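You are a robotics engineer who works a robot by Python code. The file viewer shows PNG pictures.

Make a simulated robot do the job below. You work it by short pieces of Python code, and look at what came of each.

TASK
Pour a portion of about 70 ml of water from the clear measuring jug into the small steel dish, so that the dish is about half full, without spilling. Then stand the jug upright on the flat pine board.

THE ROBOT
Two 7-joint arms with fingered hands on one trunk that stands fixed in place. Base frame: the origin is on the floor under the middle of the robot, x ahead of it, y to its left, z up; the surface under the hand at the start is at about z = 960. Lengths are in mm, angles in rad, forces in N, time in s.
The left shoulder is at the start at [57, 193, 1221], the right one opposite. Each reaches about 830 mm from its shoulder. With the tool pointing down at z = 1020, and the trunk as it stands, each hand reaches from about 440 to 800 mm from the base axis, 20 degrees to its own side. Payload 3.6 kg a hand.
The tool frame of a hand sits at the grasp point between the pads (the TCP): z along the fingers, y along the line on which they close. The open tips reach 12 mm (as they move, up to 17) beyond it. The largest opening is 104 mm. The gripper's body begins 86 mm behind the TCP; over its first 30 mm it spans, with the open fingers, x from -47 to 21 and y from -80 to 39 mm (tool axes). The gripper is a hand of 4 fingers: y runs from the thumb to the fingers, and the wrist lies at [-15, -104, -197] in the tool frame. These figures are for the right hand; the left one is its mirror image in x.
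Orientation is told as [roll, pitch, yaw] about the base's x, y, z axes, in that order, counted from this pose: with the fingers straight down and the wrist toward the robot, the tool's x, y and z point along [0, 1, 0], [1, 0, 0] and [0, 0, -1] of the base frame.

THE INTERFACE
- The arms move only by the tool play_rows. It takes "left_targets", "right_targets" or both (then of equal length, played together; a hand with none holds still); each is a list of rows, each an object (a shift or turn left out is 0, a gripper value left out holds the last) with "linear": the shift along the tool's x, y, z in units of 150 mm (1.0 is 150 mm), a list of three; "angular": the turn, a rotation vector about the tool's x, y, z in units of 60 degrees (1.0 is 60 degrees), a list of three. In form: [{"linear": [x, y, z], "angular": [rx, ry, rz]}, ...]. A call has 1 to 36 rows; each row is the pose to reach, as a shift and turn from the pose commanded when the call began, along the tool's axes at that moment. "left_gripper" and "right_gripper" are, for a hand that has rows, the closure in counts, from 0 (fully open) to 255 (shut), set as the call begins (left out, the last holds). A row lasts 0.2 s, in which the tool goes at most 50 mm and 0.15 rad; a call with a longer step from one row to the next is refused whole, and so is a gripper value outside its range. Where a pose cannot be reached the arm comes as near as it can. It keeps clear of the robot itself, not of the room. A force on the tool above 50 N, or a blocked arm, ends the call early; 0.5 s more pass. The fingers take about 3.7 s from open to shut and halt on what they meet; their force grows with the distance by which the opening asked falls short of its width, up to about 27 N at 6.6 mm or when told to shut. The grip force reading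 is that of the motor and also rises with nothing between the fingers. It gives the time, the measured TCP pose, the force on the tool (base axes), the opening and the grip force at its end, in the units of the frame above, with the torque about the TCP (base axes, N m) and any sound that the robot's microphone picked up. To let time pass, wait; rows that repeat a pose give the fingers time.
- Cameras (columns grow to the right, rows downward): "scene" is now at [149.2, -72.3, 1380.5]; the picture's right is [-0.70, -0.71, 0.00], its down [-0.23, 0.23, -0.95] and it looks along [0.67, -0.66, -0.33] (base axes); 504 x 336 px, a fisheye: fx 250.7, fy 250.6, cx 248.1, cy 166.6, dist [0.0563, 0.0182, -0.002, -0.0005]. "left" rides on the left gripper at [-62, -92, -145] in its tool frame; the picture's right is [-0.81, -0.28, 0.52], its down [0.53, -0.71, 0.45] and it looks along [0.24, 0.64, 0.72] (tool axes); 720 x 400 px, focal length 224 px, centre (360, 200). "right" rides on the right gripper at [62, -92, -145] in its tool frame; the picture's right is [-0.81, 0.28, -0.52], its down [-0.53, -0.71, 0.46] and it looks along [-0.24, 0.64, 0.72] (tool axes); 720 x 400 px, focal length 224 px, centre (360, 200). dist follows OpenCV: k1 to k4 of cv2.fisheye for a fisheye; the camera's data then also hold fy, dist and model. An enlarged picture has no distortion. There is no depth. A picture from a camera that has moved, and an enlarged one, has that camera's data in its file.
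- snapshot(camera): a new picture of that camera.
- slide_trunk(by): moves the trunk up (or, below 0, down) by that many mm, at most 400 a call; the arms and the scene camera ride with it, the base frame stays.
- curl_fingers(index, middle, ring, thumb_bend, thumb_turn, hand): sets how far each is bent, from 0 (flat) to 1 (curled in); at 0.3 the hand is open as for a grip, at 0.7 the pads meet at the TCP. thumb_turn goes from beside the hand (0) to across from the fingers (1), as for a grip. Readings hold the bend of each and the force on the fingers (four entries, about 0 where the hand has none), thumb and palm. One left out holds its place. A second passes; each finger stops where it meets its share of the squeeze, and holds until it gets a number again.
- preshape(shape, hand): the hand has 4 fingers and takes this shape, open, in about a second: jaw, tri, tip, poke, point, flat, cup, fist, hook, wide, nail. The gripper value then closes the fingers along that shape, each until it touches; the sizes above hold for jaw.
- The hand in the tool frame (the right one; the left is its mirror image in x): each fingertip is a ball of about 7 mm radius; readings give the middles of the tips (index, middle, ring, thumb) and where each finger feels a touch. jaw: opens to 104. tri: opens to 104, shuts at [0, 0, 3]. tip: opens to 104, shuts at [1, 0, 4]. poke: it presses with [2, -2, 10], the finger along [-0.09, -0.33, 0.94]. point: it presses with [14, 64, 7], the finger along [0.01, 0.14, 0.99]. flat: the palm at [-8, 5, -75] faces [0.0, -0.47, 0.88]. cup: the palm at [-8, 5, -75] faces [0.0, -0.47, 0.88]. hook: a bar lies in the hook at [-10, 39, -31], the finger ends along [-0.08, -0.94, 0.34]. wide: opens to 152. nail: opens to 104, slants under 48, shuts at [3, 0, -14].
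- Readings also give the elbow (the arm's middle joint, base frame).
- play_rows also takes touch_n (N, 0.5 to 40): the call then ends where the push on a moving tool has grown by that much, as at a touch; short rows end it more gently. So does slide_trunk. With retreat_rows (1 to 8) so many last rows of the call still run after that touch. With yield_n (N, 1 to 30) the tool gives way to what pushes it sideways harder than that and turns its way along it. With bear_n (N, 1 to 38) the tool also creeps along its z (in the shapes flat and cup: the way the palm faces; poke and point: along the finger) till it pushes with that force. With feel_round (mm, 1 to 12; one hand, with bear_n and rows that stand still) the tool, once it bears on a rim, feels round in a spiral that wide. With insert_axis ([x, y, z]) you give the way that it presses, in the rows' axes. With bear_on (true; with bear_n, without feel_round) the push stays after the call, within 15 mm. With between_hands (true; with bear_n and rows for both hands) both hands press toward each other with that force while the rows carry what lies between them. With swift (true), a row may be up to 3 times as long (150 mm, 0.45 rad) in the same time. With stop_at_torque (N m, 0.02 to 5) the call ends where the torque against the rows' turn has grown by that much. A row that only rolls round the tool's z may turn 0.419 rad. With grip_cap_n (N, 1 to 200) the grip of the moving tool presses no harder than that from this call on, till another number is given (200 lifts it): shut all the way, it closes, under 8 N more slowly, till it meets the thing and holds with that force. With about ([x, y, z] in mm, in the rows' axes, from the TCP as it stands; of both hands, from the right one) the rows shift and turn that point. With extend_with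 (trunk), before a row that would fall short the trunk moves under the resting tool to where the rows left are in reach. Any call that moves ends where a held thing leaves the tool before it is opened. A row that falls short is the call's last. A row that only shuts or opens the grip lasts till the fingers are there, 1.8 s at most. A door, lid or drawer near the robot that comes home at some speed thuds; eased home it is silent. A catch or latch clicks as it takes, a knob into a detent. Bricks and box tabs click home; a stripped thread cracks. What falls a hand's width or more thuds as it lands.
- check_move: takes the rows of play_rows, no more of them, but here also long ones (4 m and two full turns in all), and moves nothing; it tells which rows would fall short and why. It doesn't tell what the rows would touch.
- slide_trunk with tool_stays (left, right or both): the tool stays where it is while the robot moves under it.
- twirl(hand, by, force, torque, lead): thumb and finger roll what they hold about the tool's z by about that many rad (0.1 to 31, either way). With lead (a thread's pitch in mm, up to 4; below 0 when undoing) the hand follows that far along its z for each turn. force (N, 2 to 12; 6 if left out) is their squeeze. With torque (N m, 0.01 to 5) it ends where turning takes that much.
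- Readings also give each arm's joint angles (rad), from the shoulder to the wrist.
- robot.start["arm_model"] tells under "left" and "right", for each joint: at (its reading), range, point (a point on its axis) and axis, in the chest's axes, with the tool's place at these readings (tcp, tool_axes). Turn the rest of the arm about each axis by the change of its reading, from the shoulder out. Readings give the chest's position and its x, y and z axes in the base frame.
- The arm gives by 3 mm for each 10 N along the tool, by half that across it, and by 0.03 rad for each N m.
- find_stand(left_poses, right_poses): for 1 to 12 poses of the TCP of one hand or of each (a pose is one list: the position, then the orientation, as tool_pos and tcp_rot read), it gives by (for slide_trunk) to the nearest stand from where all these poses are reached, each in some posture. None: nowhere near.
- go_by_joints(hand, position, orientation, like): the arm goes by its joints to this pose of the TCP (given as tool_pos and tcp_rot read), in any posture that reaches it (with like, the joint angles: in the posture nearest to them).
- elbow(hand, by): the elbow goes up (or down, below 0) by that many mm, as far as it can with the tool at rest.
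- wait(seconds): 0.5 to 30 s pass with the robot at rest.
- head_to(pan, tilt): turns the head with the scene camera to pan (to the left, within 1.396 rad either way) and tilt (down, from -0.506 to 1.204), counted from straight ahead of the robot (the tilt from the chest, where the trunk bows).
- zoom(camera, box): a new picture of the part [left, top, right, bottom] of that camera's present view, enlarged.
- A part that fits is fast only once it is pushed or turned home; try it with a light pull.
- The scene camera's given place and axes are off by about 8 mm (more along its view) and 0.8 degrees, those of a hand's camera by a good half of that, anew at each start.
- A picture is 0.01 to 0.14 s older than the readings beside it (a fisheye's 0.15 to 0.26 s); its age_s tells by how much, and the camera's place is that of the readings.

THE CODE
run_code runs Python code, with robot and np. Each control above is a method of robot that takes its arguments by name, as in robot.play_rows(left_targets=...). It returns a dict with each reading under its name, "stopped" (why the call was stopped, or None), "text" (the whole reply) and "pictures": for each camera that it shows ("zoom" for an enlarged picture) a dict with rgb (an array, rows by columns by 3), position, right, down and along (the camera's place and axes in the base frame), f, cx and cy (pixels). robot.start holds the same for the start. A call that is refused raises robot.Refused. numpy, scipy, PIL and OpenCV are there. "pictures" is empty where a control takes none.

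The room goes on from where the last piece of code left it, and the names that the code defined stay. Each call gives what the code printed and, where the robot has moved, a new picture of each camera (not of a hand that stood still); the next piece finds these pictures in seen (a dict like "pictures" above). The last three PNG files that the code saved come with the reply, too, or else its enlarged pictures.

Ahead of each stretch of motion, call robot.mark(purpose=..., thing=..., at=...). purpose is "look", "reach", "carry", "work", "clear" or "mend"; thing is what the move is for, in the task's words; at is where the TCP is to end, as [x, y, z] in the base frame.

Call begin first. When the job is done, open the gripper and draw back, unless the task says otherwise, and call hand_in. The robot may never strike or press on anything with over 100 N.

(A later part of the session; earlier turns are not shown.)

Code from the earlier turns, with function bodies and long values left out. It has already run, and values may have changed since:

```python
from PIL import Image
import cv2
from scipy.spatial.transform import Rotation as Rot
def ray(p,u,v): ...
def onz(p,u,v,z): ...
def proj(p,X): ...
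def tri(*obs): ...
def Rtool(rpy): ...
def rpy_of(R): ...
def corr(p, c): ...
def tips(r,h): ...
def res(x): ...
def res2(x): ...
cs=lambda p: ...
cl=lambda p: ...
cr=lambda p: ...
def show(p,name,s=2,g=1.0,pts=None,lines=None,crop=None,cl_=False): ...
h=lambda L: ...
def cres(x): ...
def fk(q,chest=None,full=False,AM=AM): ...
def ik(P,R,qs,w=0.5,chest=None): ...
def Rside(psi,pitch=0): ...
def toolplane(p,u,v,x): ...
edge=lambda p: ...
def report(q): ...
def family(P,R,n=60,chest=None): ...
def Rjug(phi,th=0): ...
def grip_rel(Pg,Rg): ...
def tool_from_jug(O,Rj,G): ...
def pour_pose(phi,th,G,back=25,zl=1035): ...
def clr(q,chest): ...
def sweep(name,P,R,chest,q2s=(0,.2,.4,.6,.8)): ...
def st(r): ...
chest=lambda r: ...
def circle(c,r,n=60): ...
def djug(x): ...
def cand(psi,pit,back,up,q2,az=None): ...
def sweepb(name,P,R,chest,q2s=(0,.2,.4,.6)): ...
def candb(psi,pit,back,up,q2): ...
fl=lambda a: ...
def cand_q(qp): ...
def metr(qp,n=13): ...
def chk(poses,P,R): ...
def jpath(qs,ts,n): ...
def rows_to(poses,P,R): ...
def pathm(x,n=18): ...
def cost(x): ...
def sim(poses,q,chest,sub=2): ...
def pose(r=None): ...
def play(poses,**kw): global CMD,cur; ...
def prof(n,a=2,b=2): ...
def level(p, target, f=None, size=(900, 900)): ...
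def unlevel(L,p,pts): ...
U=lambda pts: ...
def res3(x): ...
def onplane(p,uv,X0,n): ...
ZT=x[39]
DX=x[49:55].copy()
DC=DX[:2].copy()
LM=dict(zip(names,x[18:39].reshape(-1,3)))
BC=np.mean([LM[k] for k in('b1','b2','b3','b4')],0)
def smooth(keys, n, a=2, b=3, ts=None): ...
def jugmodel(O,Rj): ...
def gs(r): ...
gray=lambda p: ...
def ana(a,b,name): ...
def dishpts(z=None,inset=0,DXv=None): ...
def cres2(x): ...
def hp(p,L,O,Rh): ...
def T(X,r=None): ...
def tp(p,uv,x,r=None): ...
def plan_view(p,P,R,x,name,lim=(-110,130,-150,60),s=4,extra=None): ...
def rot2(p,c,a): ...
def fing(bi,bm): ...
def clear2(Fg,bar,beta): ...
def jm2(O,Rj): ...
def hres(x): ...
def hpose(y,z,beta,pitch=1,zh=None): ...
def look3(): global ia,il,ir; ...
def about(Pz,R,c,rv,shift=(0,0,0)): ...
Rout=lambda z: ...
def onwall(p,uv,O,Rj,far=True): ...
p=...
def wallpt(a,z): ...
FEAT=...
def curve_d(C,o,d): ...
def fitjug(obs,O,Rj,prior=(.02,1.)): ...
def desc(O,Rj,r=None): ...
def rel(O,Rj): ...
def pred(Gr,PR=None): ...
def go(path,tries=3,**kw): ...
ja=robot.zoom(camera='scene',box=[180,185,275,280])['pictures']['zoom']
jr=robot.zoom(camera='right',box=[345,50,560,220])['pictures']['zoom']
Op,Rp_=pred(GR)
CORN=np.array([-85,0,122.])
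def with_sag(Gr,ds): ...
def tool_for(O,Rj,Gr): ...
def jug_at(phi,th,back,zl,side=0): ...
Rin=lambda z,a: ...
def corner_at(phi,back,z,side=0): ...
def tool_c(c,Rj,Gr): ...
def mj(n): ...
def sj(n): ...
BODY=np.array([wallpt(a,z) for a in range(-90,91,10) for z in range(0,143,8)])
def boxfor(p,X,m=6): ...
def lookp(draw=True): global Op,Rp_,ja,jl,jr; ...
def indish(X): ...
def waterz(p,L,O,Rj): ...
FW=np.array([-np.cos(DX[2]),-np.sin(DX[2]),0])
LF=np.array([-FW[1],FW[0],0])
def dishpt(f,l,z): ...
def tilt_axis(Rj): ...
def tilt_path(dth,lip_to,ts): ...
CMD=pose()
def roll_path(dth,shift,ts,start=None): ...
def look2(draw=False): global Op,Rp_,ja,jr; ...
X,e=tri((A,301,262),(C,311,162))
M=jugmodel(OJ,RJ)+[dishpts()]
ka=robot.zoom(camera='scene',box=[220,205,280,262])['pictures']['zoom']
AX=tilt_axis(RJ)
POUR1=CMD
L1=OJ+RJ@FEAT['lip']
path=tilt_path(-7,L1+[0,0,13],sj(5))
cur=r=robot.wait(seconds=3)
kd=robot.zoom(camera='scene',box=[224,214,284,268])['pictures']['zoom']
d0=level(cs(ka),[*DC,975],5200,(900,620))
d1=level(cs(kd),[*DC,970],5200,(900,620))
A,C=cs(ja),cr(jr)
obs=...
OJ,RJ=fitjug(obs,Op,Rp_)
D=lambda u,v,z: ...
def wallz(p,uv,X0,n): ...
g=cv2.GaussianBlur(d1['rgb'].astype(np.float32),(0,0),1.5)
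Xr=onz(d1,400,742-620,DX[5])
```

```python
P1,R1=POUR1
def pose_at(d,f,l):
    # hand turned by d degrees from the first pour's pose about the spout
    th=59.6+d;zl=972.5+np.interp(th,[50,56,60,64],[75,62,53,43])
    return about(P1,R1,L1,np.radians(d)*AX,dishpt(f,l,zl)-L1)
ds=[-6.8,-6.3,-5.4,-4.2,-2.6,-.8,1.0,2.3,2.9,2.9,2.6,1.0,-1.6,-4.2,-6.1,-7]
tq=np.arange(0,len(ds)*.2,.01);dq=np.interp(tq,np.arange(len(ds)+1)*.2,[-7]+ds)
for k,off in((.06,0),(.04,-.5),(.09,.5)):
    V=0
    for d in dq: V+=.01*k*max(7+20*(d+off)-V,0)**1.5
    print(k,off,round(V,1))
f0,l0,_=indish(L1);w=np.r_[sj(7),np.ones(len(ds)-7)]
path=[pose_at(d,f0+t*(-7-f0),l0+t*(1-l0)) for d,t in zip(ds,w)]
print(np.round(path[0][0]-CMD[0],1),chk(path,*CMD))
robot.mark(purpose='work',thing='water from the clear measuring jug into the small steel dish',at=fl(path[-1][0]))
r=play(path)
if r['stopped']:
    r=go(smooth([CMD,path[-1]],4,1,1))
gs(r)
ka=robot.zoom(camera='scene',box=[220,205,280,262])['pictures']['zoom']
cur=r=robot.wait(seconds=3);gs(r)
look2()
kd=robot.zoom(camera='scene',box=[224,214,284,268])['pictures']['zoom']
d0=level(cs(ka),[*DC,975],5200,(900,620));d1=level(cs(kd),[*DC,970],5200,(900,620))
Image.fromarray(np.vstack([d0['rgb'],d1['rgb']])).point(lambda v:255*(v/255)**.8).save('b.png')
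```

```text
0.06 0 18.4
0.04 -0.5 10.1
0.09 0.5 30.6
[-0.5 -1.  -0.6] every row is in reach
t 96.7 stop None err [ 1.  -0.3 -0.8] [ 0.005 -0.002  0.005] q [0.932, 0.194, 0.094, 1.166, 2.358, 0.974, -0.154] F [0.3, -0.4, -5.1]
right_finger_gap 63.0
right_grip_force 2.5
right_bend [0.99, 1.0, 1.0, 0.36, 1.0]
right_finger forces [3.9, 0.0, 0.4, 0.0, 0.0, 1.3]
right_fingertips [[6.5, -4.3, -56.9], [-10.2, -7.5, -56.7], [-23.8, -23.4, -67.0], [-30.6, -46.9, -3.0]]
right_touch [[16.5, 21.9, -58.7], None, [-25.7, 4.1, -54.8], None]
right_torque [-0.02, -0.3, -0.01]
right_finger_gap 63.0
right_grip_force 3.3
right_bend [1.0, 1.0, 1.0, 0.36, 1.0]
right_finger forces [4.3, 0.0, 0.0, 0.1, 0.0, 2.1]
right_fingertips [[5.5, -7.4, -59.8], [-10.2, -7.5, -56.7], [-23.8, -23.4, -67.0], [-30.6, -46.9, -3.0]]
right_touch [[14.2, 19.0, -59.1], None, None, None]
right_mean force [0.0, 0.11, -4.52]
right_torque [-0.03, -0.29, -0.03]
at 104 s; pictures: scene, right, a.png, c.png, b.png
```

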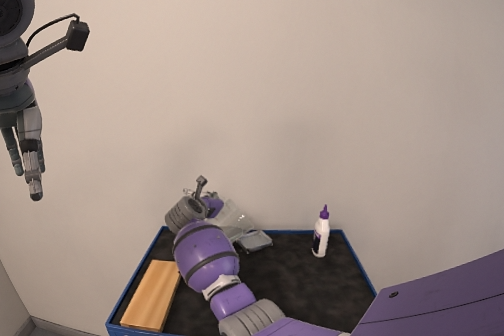

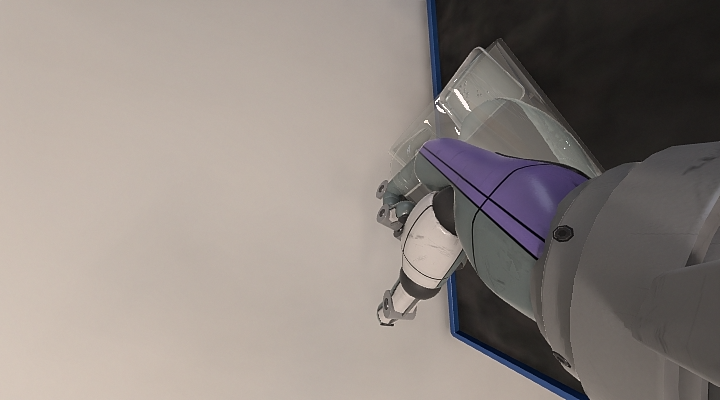

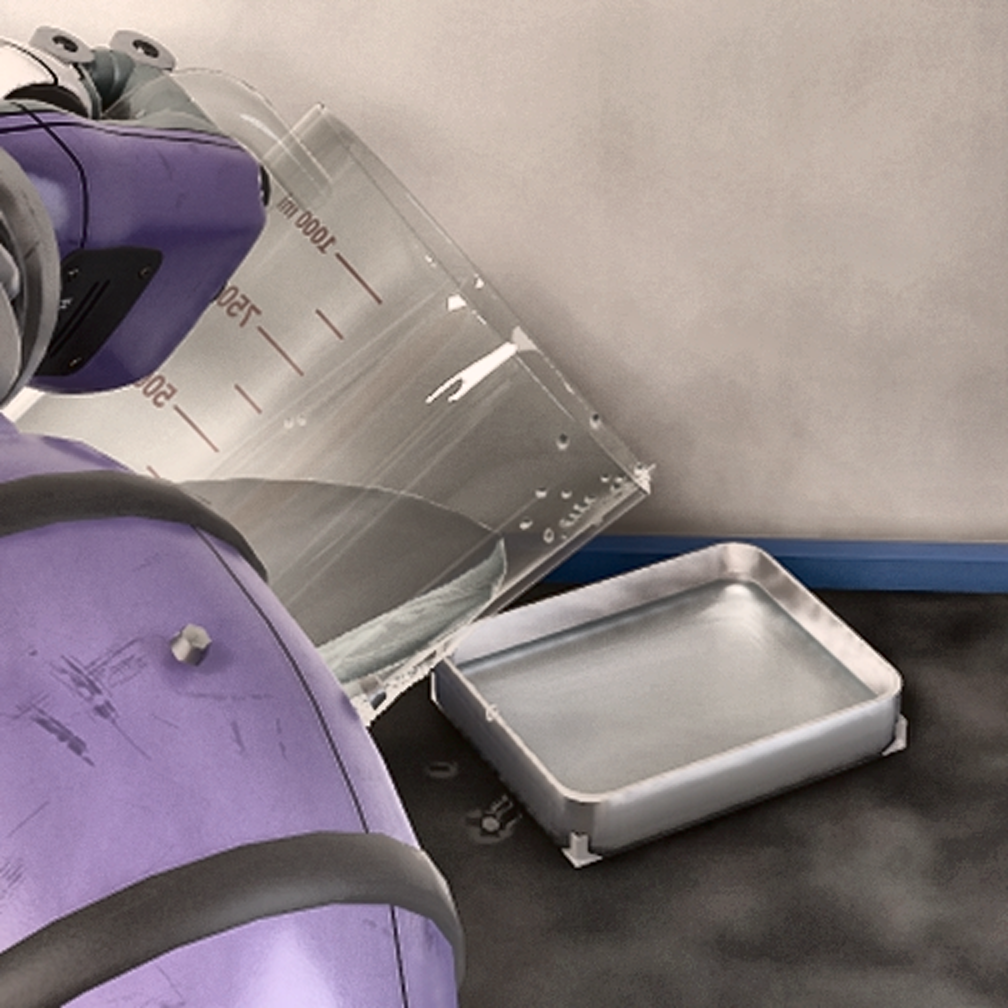

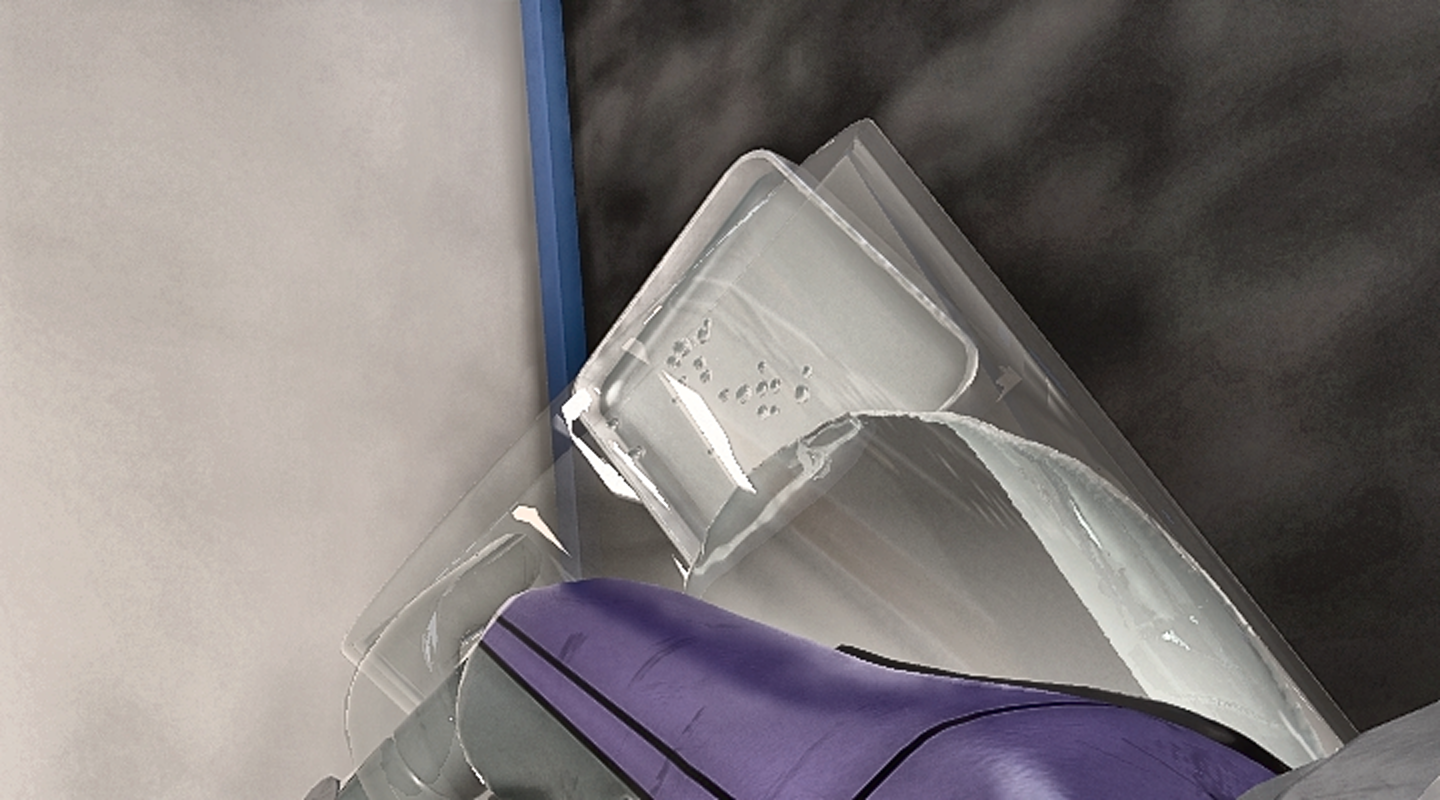

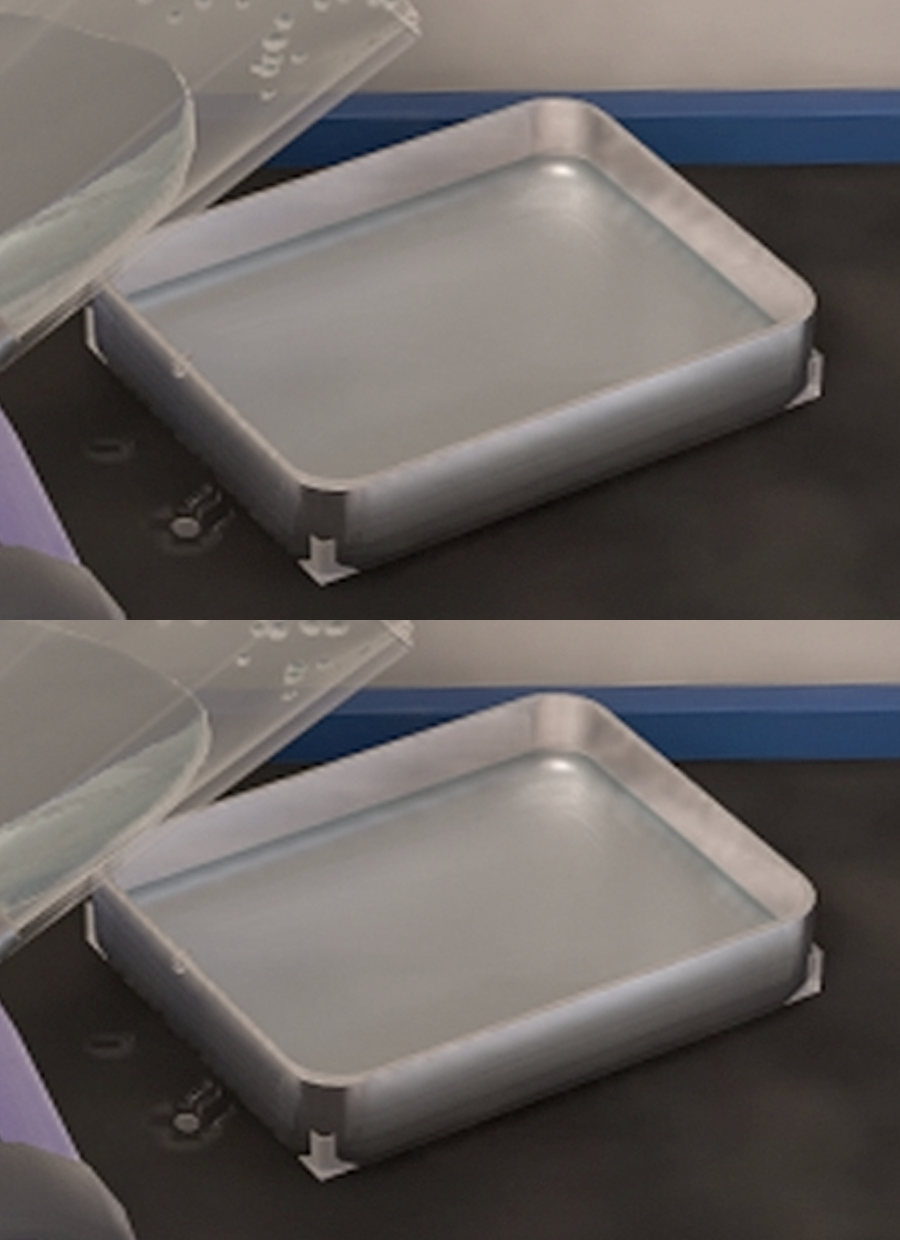

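```python
A,C=cs(ja),cr(jr)
obs=[(A,'rim',h([(320,102),(650,490)])),(A,'side',h([(300,121),(40,372),(600,539),(540,586)])),
 (A,'1000a',h([(336,253)])),(A,'1000b',h([(382,304)])),(A,'750a',h([(258,326)])),(A,'750b',h([(303,376)])),(A,'500a',h([(174,403)])),(A,'500b',h([(218,452)])),
 (C,'rim',h([(868,119),(342,645)])),(C,'side',h([(950,218),(1100,410),(1300,666)]))]
OJ,RJ=fitjug(obs,Op,Rp_);GR3=rel(OJ,RJ)
print('lip in dish (fwd,left,z)',indish(OJ+RJ@FEAT['lip']),'corner',indish(OJ+RJ@CORN))
waterz(A,h([(200,480),(290,479),(400,492),(470,516)]),OJ,RJ);waterz(C,h([(750,470),(860,412),(980,420),(1090,467)]),OJ,RJ)
def dishlevel(p):
    out=[]
    for X0,t,n in((dishpt(0,37.6,0),FW,LF),(dishpt(47.8,0,0),LF,FW)):
        zs=np.arange(986,960,-.1);pr_=[]
        for z in zs:
            uv=proj(p,X0+np.linspace(-12,25,30)[:,None]*t+[0,0,z]).astype(np.float32)
            pr_.append(cv2.remap(p['rgb'].astype(np.float32),uv[None,:,0],uv[None,:,1],cv2.INTER_CUBIC).mean())
        g=np.gradient(cv2.GaussianBlur(np.array(pr_)[None],(0,0),2)[0]);i=np.argmax(g[:70]);j=i+50+np.argmin(g[i+50:i+170]);out+= [round(zs[i],1),round(zs[j],1)]
    return out
print(dishlevel(cs(kd)))
```

```text
rms 0.5 max 1.6
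O [ 625.5 -418.7 1016.6] yaw -111.7 tilt 53.1 sideroll 3.7 total tilt 53.2 lowest 976.8 lip [ 566.1 -562.9 1044.8]
  in hand: corner [ 14.1  17.3 -70.7] yaw,side,sag [-1.9 -1.  15.8]
lip in dish (fwd,left,z) [ -15.3   -8.5 1044.8] corner [-124.7   -0.6 1157.5]
water z [1036.9 1036.5 1036.4 1036.8] vol 280 lip above water 10.1
water z [1036.1 1036.7 1037.1 1038.6] vol 285 lip above water 9.6
[np.float64(982.1), np.float64(970.5), np.float64(982.8), np.float64(970.4)]
at 104 s; pictures: none, as the robot has not moved
```

```python
import glob,os
fs=sorted(glob.glob('*_zoom.png'));print(fs[-12:])
for f in fs[-8:]:
    im=Image.open(f)
    if im.size==(504,504):
        info={k:v for k,v in im.info.items()};print(f,str(info)[:330])
p=dict(kd);p['rgb']=np.array(Image.open(fs[-5]).convert('RGB'));print(dishlevel(cs(p)),dishlevel(cs(kd)))
```

```text
[]
Traceback (most recent call last):
  File "code66", line 7, in <module>
    p=dict(kd);p['rgb']=np.array(Image.open(fs[-5]).convert('RGB'));print(dishlevel(cs(p)),dishlevel(cs(kd)))
                                            ~~^^^^
IndexError: list index out of range
at 104 s; pictures: none, as the robot has not moved
```

```python
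g=cv2.GaussianBlur(d1['rgb'].astype(np.float32),(0,0),1.5);print([(v+620,int(g[v,400,1])) for v in range(114,190,4)])
KD2=kd
def pose_at(d,f,l):
    th=59.6+d;zl=972+np.interp(th,[50,56,60,64,68],[75,62,53,43,34])
    return about(P1,R1,L1,np.radians(d)*AX,dishpt(f,l,zl)-L1)
ds=[-6.7,-5.7,-4.1,-2.0,.4,2.7,4.3,5,5,5,5,4.2,1.8,-1.4,-4.2,-6.1,-7]
w=np.r_[sj(5),np.ones(len(ds)-5)]
path=[pose_at(d,-7,1+4*t) for d,t in zip(ds,w)]
print(np.round(path[0][0]-CMD[0],1),chk(path,*CMD))
robot.mark(purpose='work',thing='water from the clear measuring jug into the small steel dish',at=fl(path[-1][0]))
r=play(path)
if r['stopped']:
    r=go(smooth([CMD,path[-1]],4,1,1))
gs(r)
cur=r=robot.wait(seconds=2.5);gs(r)
look2()
kd=robot.zoom(camera='scene',box=[224,214,284,268])['pictures']['zoom']
d0=level(cs(KD2),[*DC,970],5200,(900,620));d1=level(cs(kd),[*DC,970],5200,(900,620))
Image.fromarray(np.vstack([d0['rgb'],d1['rgb']])).point(lambda v:255*(v/255)**.8).save('b.png');print(dishlevel(cs(KD2)),dishlevel(cs(kd)))
```

```text
[(734, 24), (738, 63), (742, 131), (746, 143), (750, 136), (754, 132), (758, 126), (762, 120), (766, 114), (770, 114), (774, 113), (778, 111), (782, 111), (786, 111), (790, 110), (794, 106), (798, 90), (802, 93), (806, 103)]
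[ 0.2 -0.7 -0.4] every row is in reach
t 111.0 stop None err [0.5 0.6 0.8] [ 0.005 -0.003  0.007] q [0.942, 0.201, 0.08, 1.145, 2.36, 0.969, -0.136] F [0.0, 0.3, -4.5]
right_finger_gap 62.6
right_grip_force 3.1
right_bend [1.0, 1.0, 1.0, 0.35, 1.0]
right_finger forces [3.6, 0.0, 0.5, 0.1, 0.0, 1.3]
right_fingertips [[5.5, -4.8, -56.4], [-10.2, -7.5, -56.7], [-23.8, -23.4, -67.0], [-31.6, -47.2, -2.5]]
right_touch [[15.3, 22.3, -57.7], None, [-25.4, 6.1, -57.5], None]
right_torque [0.01, -0.27, 0.03]
right_finger_gap 64.6
right_grip_force 2.3
right_bend [1.0, 1.0, 1.0, 0.35, 1.0]
right_finger forces [4.0, 0.0, 0.2, 0.0, 0.0, 0.5]
right_fingertips [[6.9, -6.6, -60.1], [-10.2, -7.5, -56.7], [-23.8, -23.4, -67.0], [-31.6, -47.2, -2.5]]
right_touch [[14.5, 20.9, -58.6], None, None, None]
right_mean force [0.01, 0.06, -4.41]
right_torque [0.0, -0.29, -0.01]
[np.float64(982.1), np.float64(970.5), np.float64(982.8), np.float64(970.4)] [np.float64(982.2), np.float64(973.1), np.float64(983.0), np.float64(973.0)]
at 117 s; pictures: scene, right, a.png, c.png, b.png
```

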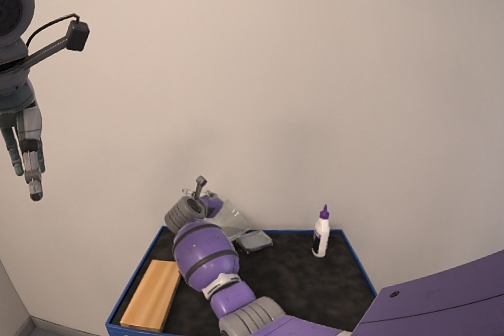

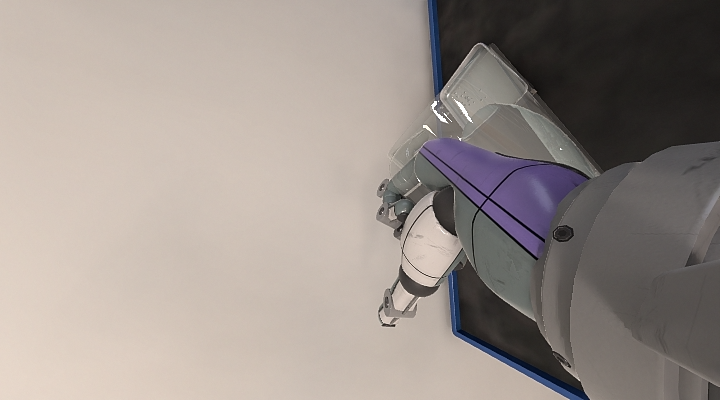

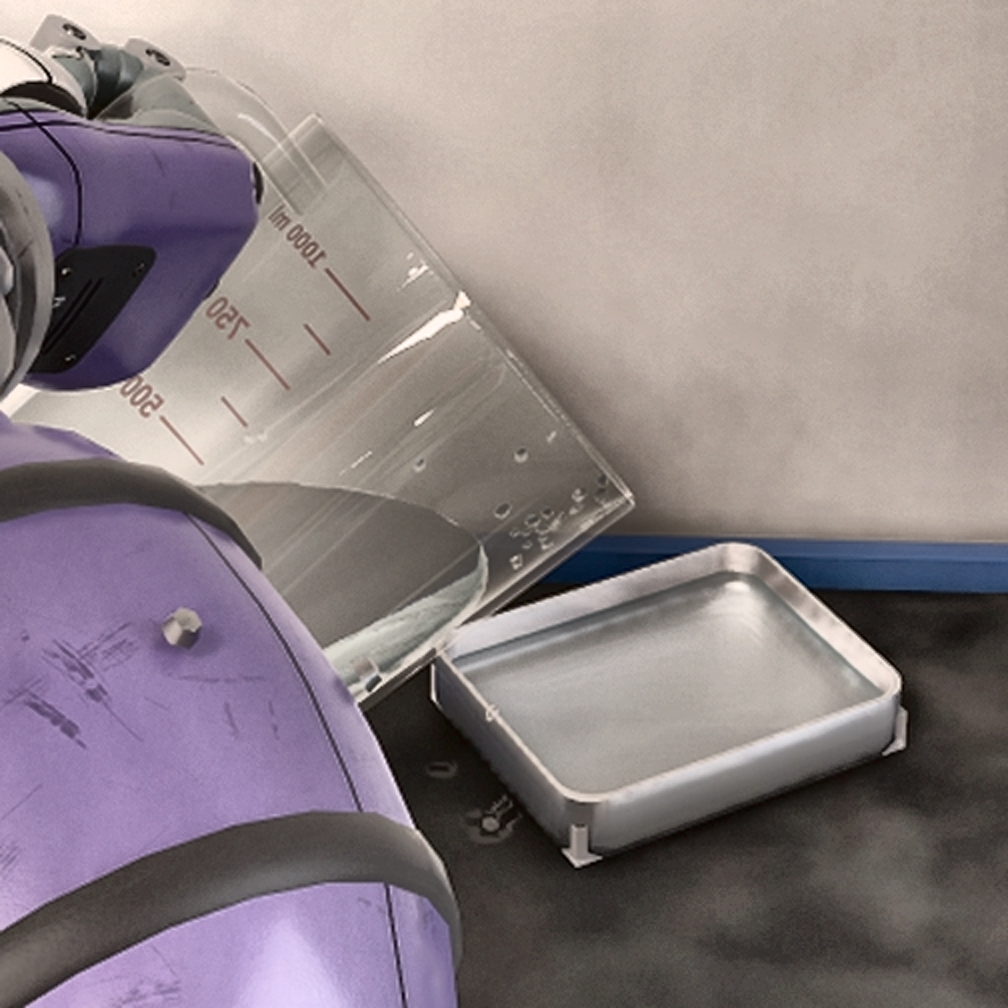

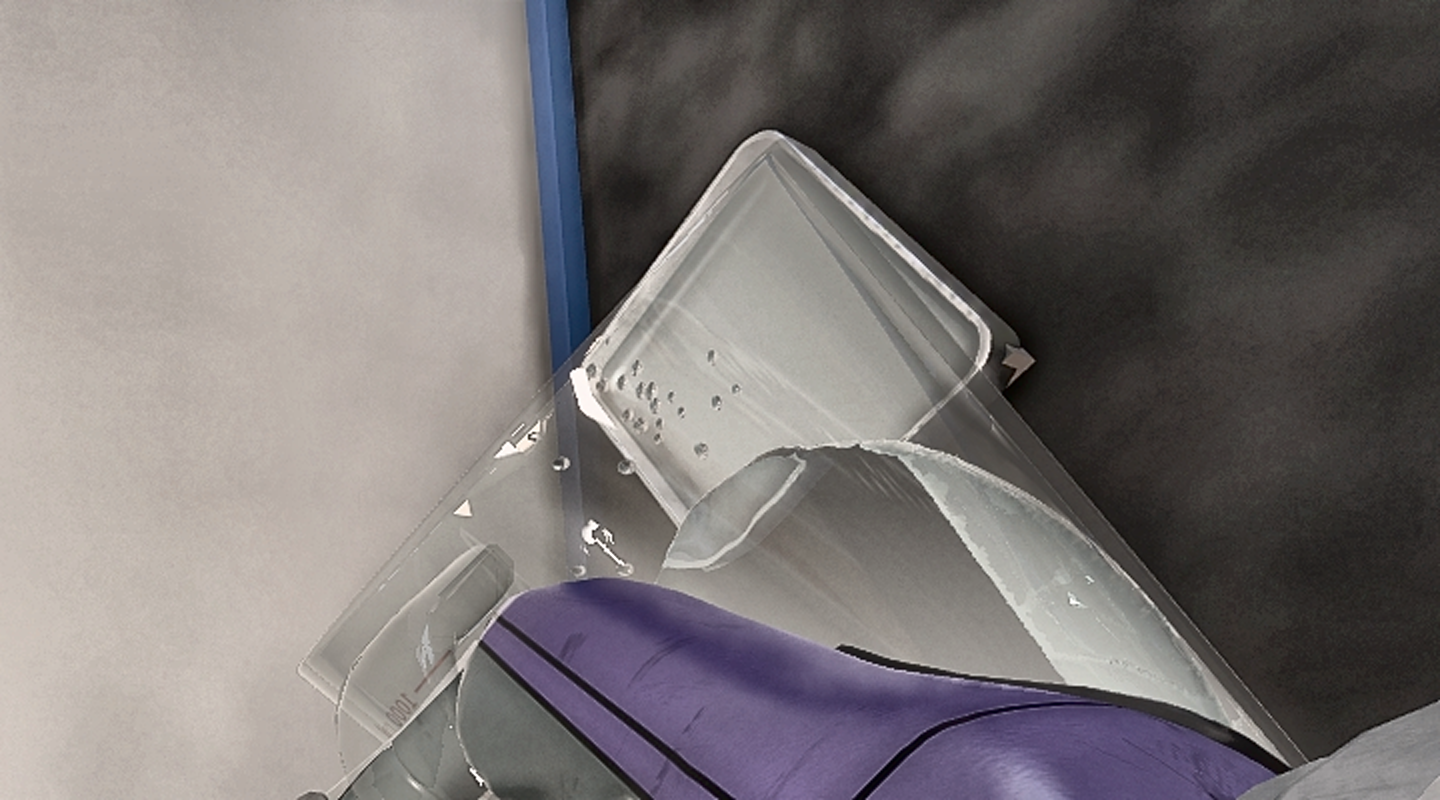

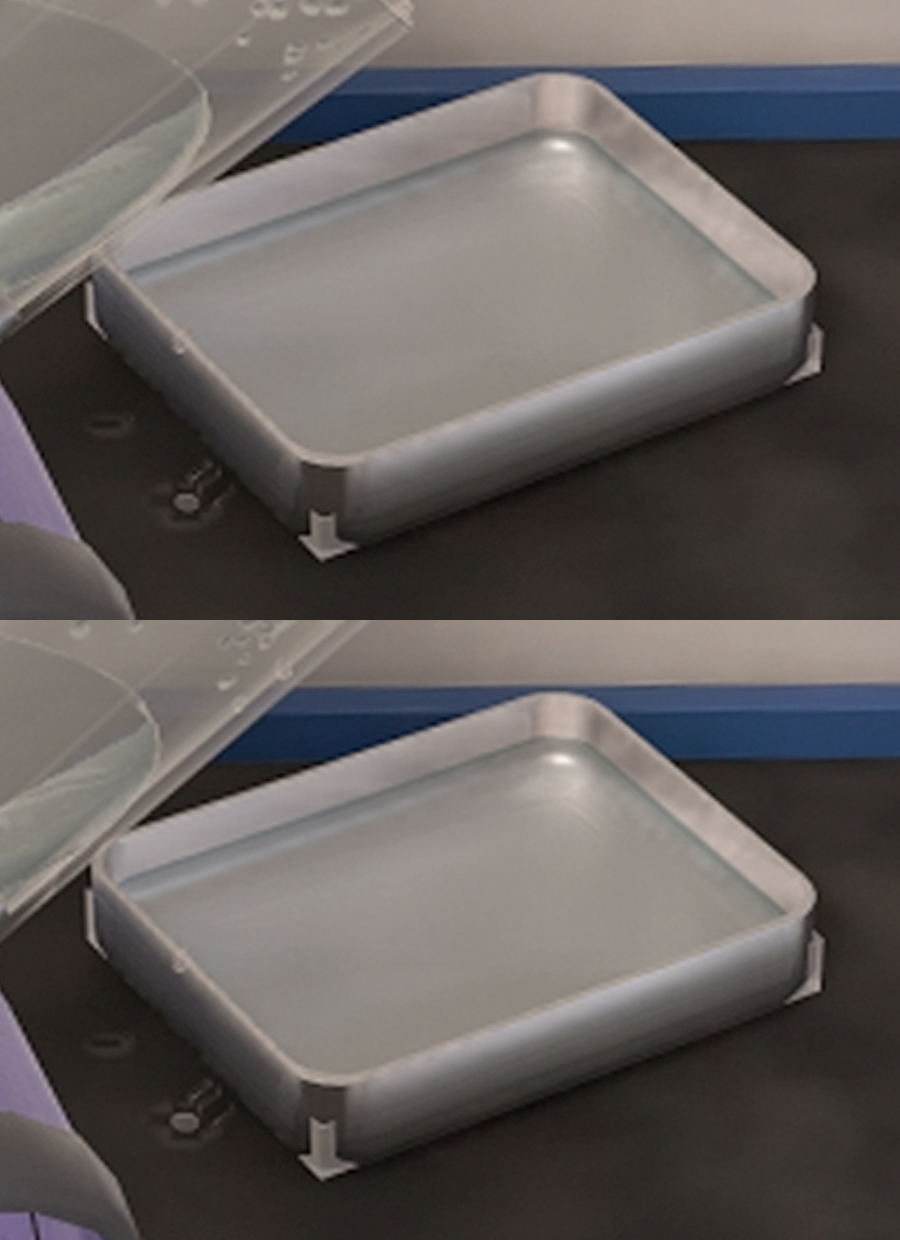

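```python
Mh=np.array([[0,1,0],[0,0,1],[1,0,0.]])
def mkG(corner,e): Rr_=Mh.T@Rot.from_euler('ZXY',e,degrees=True).as_matrix();return np.array(corner)-Rr_@CORN,Rr_
GR=mkG([14,25.5,-62],[0.5,-3.5,25])
ZB=BC[2];PHB=-75
O_,R_=pred(GR,CMD);c0=O_+R_@CORN;e0=Rot.from_matrix(R_).as_euler('ZXY',degrees=True)
c1=np.r_[BC[:2],ZB+20]+Rjug(PHB)@CORN;e1=np.array([PHB,0,0]);print(c0,e0,c1)
n=26;T_=np.arange(1,n+1)/n;ss=lambda t:.5-.5*np.cos(np.pi*np.clip(t,0,1))
path=[];info=[]
for t in T_:
    c=c0+ss(t)*(c1-c0);c[2]=c0[2]+10*ss(t/.3)+(c1[2]-c0[2]-10)*ss((t-.35)/.65)
    e=e0+np.array([ss(t),ss(t/.85),ss(t/.85)])*(e1-e0)
    path.append(tool_c(c,Rot.from_euler('ZXY',e,degrees=True).as_matrix(),GR))
    W=c+(BODY-CORN)@Rot.from_euler('ZXY',[e[0],e[1],min(e[2],54)],degrees=True).as_matrix().T
    info.append((round(W[:,2].min()),round(np.linalg.norm(W[:,None]-dishpts(),axis=2).min()),round(c[1])))
print(info);print(chk(path,*CMD));Qs=sim(path,np.array(cur['right_joint angles']),chest(cur));print(Qs[4::7]);print([round(clr(q,chest(cur))[0]) for q in Qs],clr(Qs[-1],chest(cur)))
```

```text
[ 608.546 -468.519 1153.612] [-108.49     3.232   61.798] [ 549.521 -136.605 1122.046]
[(973, 40, -467), (974, 43, -464), (976, 48, -458), (978, 53, -450), (980, 60, -439), (981, 67, -427), (981, 75, -413), (982, 83, -397), (983, 92, -380), (985, 102, -361), (988, 113, -342), (991, 124, -323), (994, 135, -303), (997, 147, -283), (1000, 159, -263), (1003, 171, -244), (1006, 182, -225), (1008, 194, -208), (1008, 205, -193), (1008, 216, -178), (1008, 226, -166), (1006, 236, -156), (1003, 244, -147), (1001, 250, -141), (1000, 253, -138), (1000, 255, -137)]
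every row is in reach
[[ 0.88   0.183  0.013  1.242  2.301  1.001 -0.197]
 [ 0.665  0.175 -0.252  1.456  2.04   0.985 -0.31 ]
 [ 0.556  0.193 -0.533  1.475  1.711  0.929 -0.275]
 [ 0.543  0.157 -0.631  1.445  1.623  0.924 -0.227]]
[159, 158, 156, 154, 151, 148, 145, 141, 138, 135, 132, 129, 126, 122, 118, 113, 108, 104, 103, 104, 106, 109, 112, 115, 116, 117] (np.float64(116.78345452731826), array([ 150.159, -225.393, 1028.79 ]), array([ 395.143,  -71.168, 1032.96 ]))
at 120 s; pictures: scene
```

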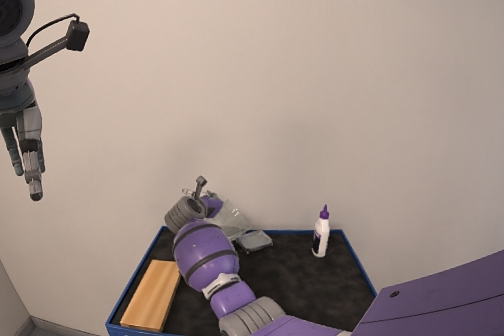

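```python
path=[]
for t in T_:
    c=c0+ss(t)*(c1-c0);c[2]=c0[2]+28*ss(t/.35)+(c1[2]-c0[2]-28)*ss((t-.35)/.65)
    e=e0+np.array([ss(t),ss(t/.85),ss(t/.85)])*(e1-e0)
    path.append(tool_c(c,Rot.from_euler('ZXY',e,degrees=True).as_matrix(),GR))
print(chk(path,*CMD))
robot.mark(purpose='carry',thing='clear measuring jug',at=fl(path[-1][0]-[0,0,20]))
r=go(path,tries=5);gs(r)
cur=r=robot.wait(seconds=1.5);gs(r)
ja=robot.zoom(camera='scene',box=[100,215,215,330])['pictures']['zoom']
jl=robot.zoom(camera='left',box=[425,95,585,245])['pictures']['zoom']
jr=robot.zoom(camera='right',box=[350,30,590,200])['pictures']['zoom']
Op,Rp_=pred(GR);M=jugmodel(Op,Rp_)+[np.array([LM[k] for k in('b1','b2','b3','b4')])]
show(cs(ja),'a.png',2,.8,cl_=True,pts=M);show(cl(jl),'b.png',2,.7,cl_=True,pts=M);show(cr(jr),'c.png',2,.8,cl_=True,pts=M)
```

```text
every row is in reach
t 127.8 stop stopped in row 17 (right hand): the held thing left the tool; the commanded pose is now the measured one err [  21.1 -100.9   38.1] [ 0.164  0.014 -0.16 ] q [0.593, 0.237, -0.506, 1.515, 1.866, 0.99, -0.302] F [-0.8, 1.4, -0.3]
t 129.9 stop stopped in row 7 (right hand): the held thing left the tool; the commanded pose is now the measured one err [ 0.9 -6.9  1.6] [ 0.016 -0.006 -0.013] q [0.559, 0.187, -0.663, 1.44, 1.651, 0.965, -0.202] F [0.4, 1.0, 1.2]
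t 130.9 stop stopped in row 2 (right hand): the held thing left the tool; the commanded pose is now the measured one err [-1.4 -1.1 -0.5] [ 0.014 -0.002 -0.002] q [0.555, 0.182, -0.667, 1.442, 1.651, 0.958, -0.206] F [1.1, 0.7, -0.2]
t 131.9 stop stopped in row 1 (right hand): the held thing left the tool; the commanded pose is now the measured one err [ 1.4 -2.   0.1] [ 0.008 -0.005 -0.002] q [0.56, 0.18, -0.668, 1.435, 1.646, 0.956, -0.201] F [0.6, 0.2, 0.3]
t 132.9 stop stopped in row 1 (right hand): the held thing left the tool; the commanded pose is now the measured one err [-1.2  1.  -2.2] [ 0.016 -0.003 -0.   ] q [0.553, 0.175, -0.667, 1.442, 1.648, 0.96, -0.206] F [0.6, -0.4, 0.5]
t 133.9 stop stopped in row 1 (right hand): the held thing left the tool; the commanded pose is now the measured one err [-0.7  0.  -0.2] [ 0.012 -0.005  0.001] q [0.555, 0.176, -0.665, 1.44, 1.646, 0.958, -0.204] F [0.5, -0.5, 0.1]
right_finger_gap 63.8
right_grip_force 11.4
right_bend [1.0, 1.0, 1.0, 0.35, 1.0]
right_finger forces [11.0, 6.8, 3.0, 0.0, 0.0, 2.4]
right_fingertips [[6.0, -4.1, -60.0], [-7.8, -9.2, -58.5], [-23.8, -23.4, -67.0], [-31.5, -45.2, -3.0]]
right_touch [[14.7, 22.8, -59.5], [-10.8, -6.0, -58.1], [-34.0, 35.0, -79.0], None]
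right_torque [0.53, -0.16, 0.02]
right_finger_gap 58.1
right_grip_force 10.8
right_bend [0.96, 0.99, 1.0, 0.35, 1.0]
right_finger forces [11.8, 9.5, 0.3, 0.0, 0.1, 0.2]
right_fingertips [[3.5, -6.0, -53.1], [-11.6, -6.0, -55.8], [-23.8, -23.4, -67.0], [-31.5, -45.2, -3.0]]
right_touch [[16.9, 22.8, -56.1], [-13.2, -2.4, -57.7], None, None]
right_mean force [0.0, -0.09, -1.12]
right_torque [0.51, -0.19, -0.01]
at 138 s; pictures: scene, right, a.png, b.png, c.png
```

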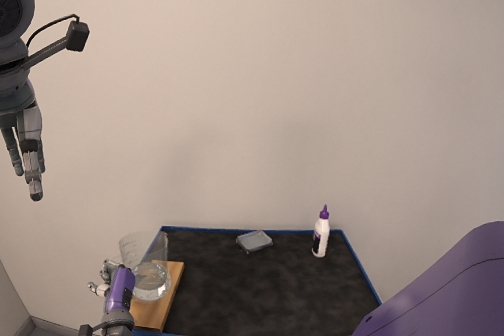

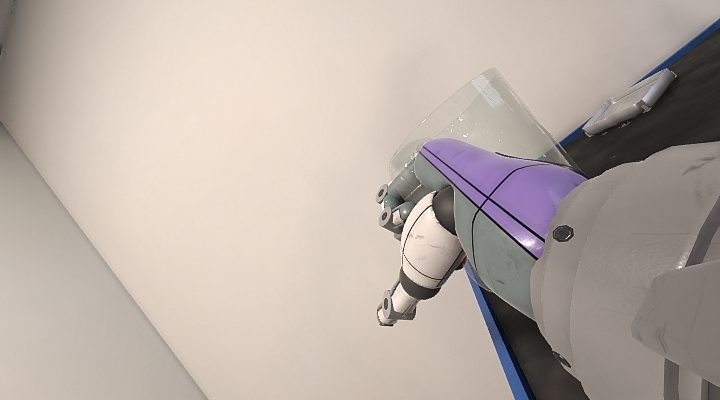

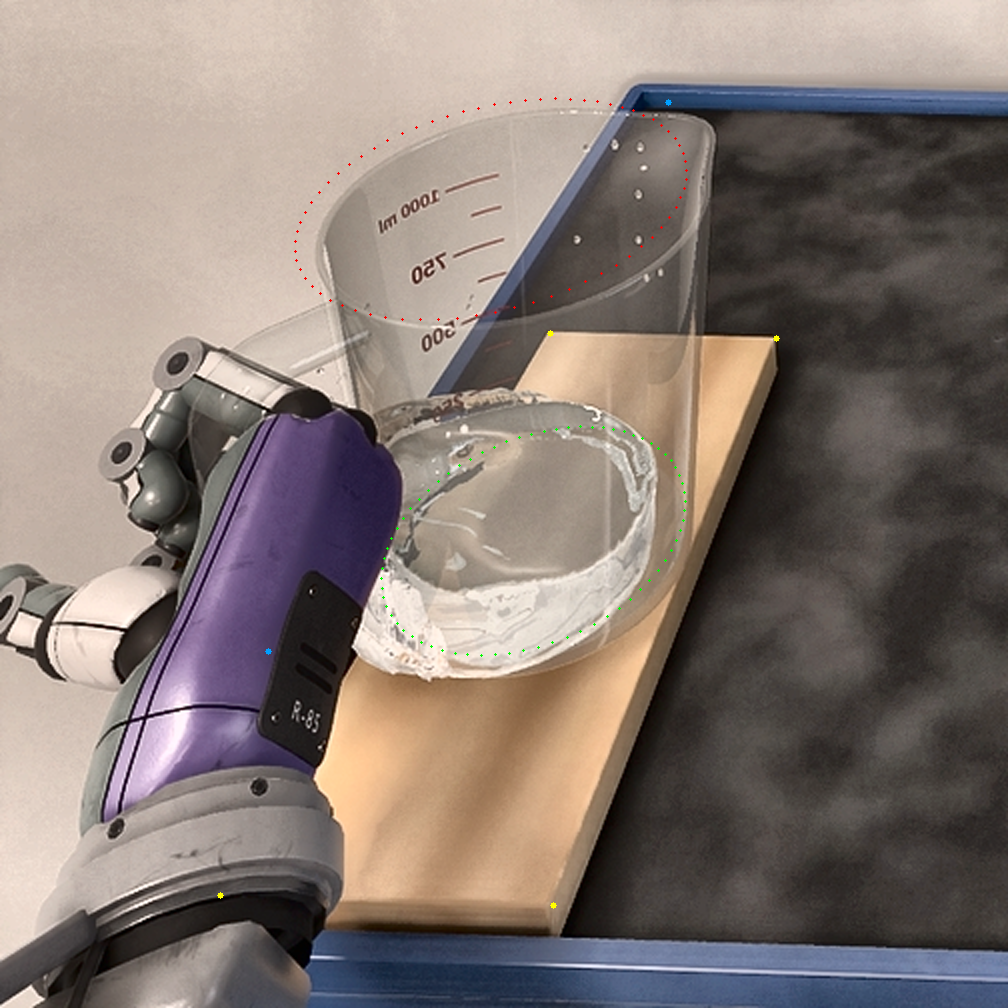

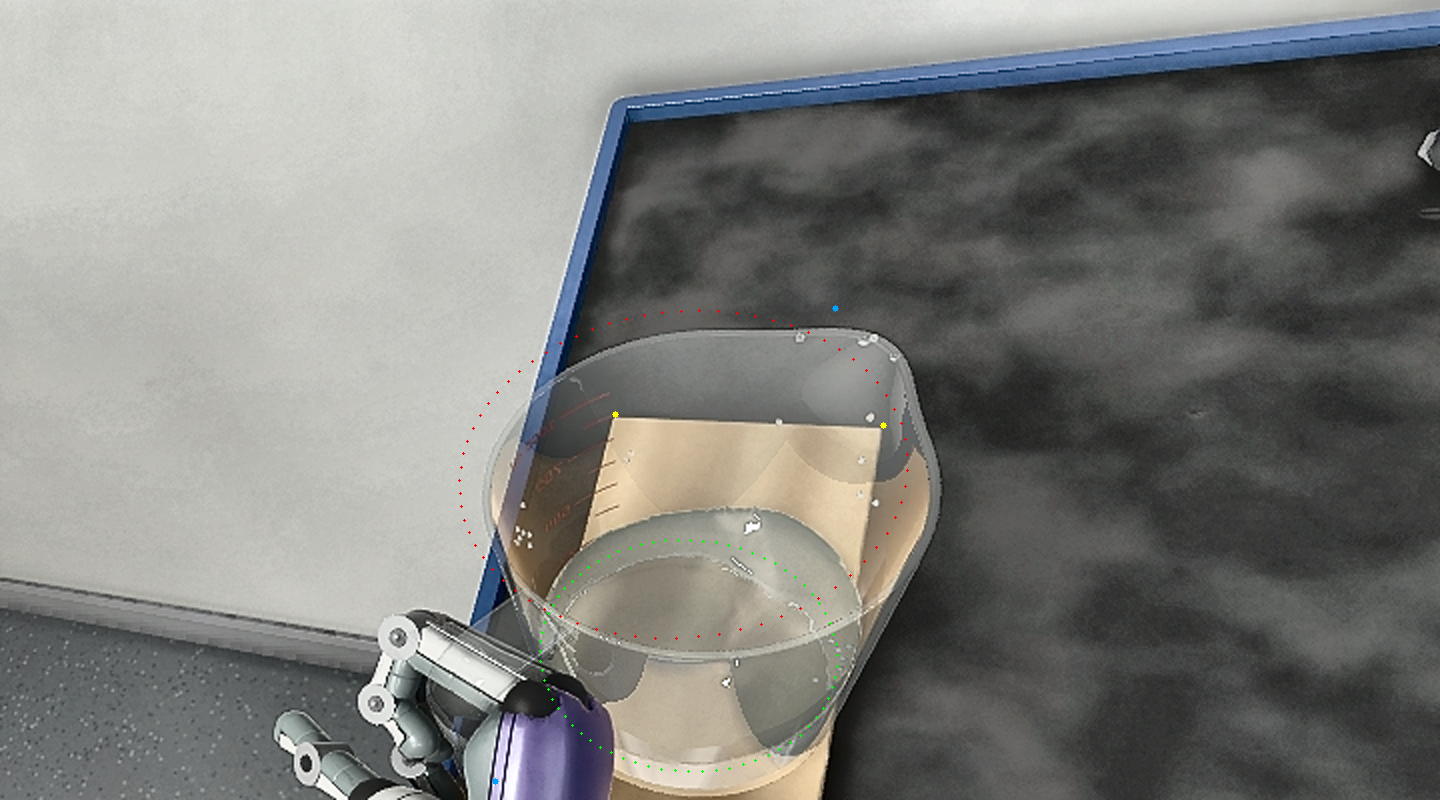

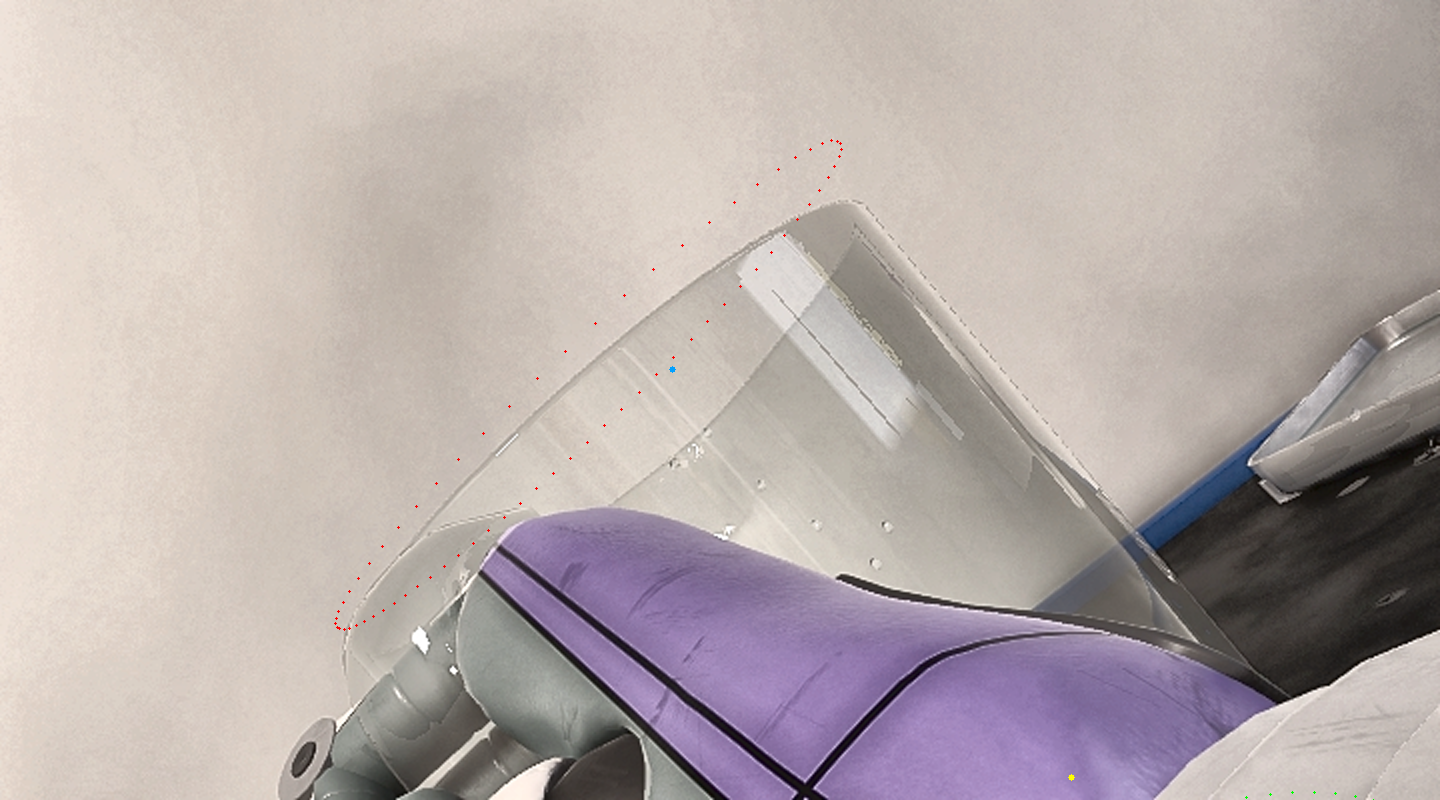

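```python
A,B,C=cs(ja),cl(jl),cr(jr)
oA=[(A,'rim',h([(315,250),(350,180),(440,128),(540,110),(350,310),(440,329),(560,310),(660,265)])),(A,'side',h([(711,250),(700,400),(692,500),(336,350)])),
 (A,'1000a',h([(445,191)])),(A,'1000b',h([(499,175)])),(A,'750a',h([(453,257)])),(A,'750b',h([(504,240)]))]
oB=[(B,'rim',h([(483,490),(520,400),(600,351),(700,330),(510,580),(590,641),(700,661),(820,641),(910,570),(941,490)])),(B,'lip',h([(885,338)])),(B,'bot',h([(630,783),(700,796),(780,778)])),(B,'side',h([(870,650)]))]
oC=[(C,'rim',h([(858,200),(760,240),(620,343),(480,468)])),(C,'side',h([(930,280),(1080,463),(1230,646)]))]
BU=(LM['b1']-LM['b3']+LM['b2']-LM['b4']);BU/=np.linalg.norm(BU);BV=np.array([-BU[1],BU[0],0])
for o in(oA,oB,oA+oB+oC):
    O_,R_=fitjug(o,Op,Rp_,prior=(.1,5));print('   on board (along,left)',round((O_-BC)@BU,1),round((O_-BC)@BV,1))
OJ,RJ=O_,R_
```

```text
rms 0.57 max 1.4
O [ 556.5 -211.8 1000.2] yaw -80.5 tilt 3.9 sideroll 1.4 total tilt 4.1 lowest 997.6 lip [ 566.4 -291.7 1136.8]
  in hand: corner [ 22.7  26.5 -68.7] yaw,side,sag [-4.7 -5.3 27. ]
   on board (along,left) -15.5 -5.7
rms 0.42 max 1.0
O [ 562.8 -211.3  996.1] yaw -79.9 tilt 3.8 sideroll 1.9 total tilt 4.2 lowest 993.4 lip [ 572.3 -291.  1132.8]
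  in hand: corner [ 18.1  25.4 -64.7] yaw,side,sag [-4.3 -4.6 26.9]
   on board (along,left) -11.4 -0.8
rms 2.85 max 9.9
O [ 566.4 -215.   992.8] yaw -81.2 tilt 2.9 sideroll 2.1 total tilt 3.6 lowest 990.6 lip [ 573.3 -292.9 1130.7]
  in hand: corner [ 12.6  25.9 -61. ] yaw,side,sag [-5.6 -4.9 25.9]
   on board (along,left) -6.2 -0.9
at 138 s; pictures: none, as the robot has not moved
```

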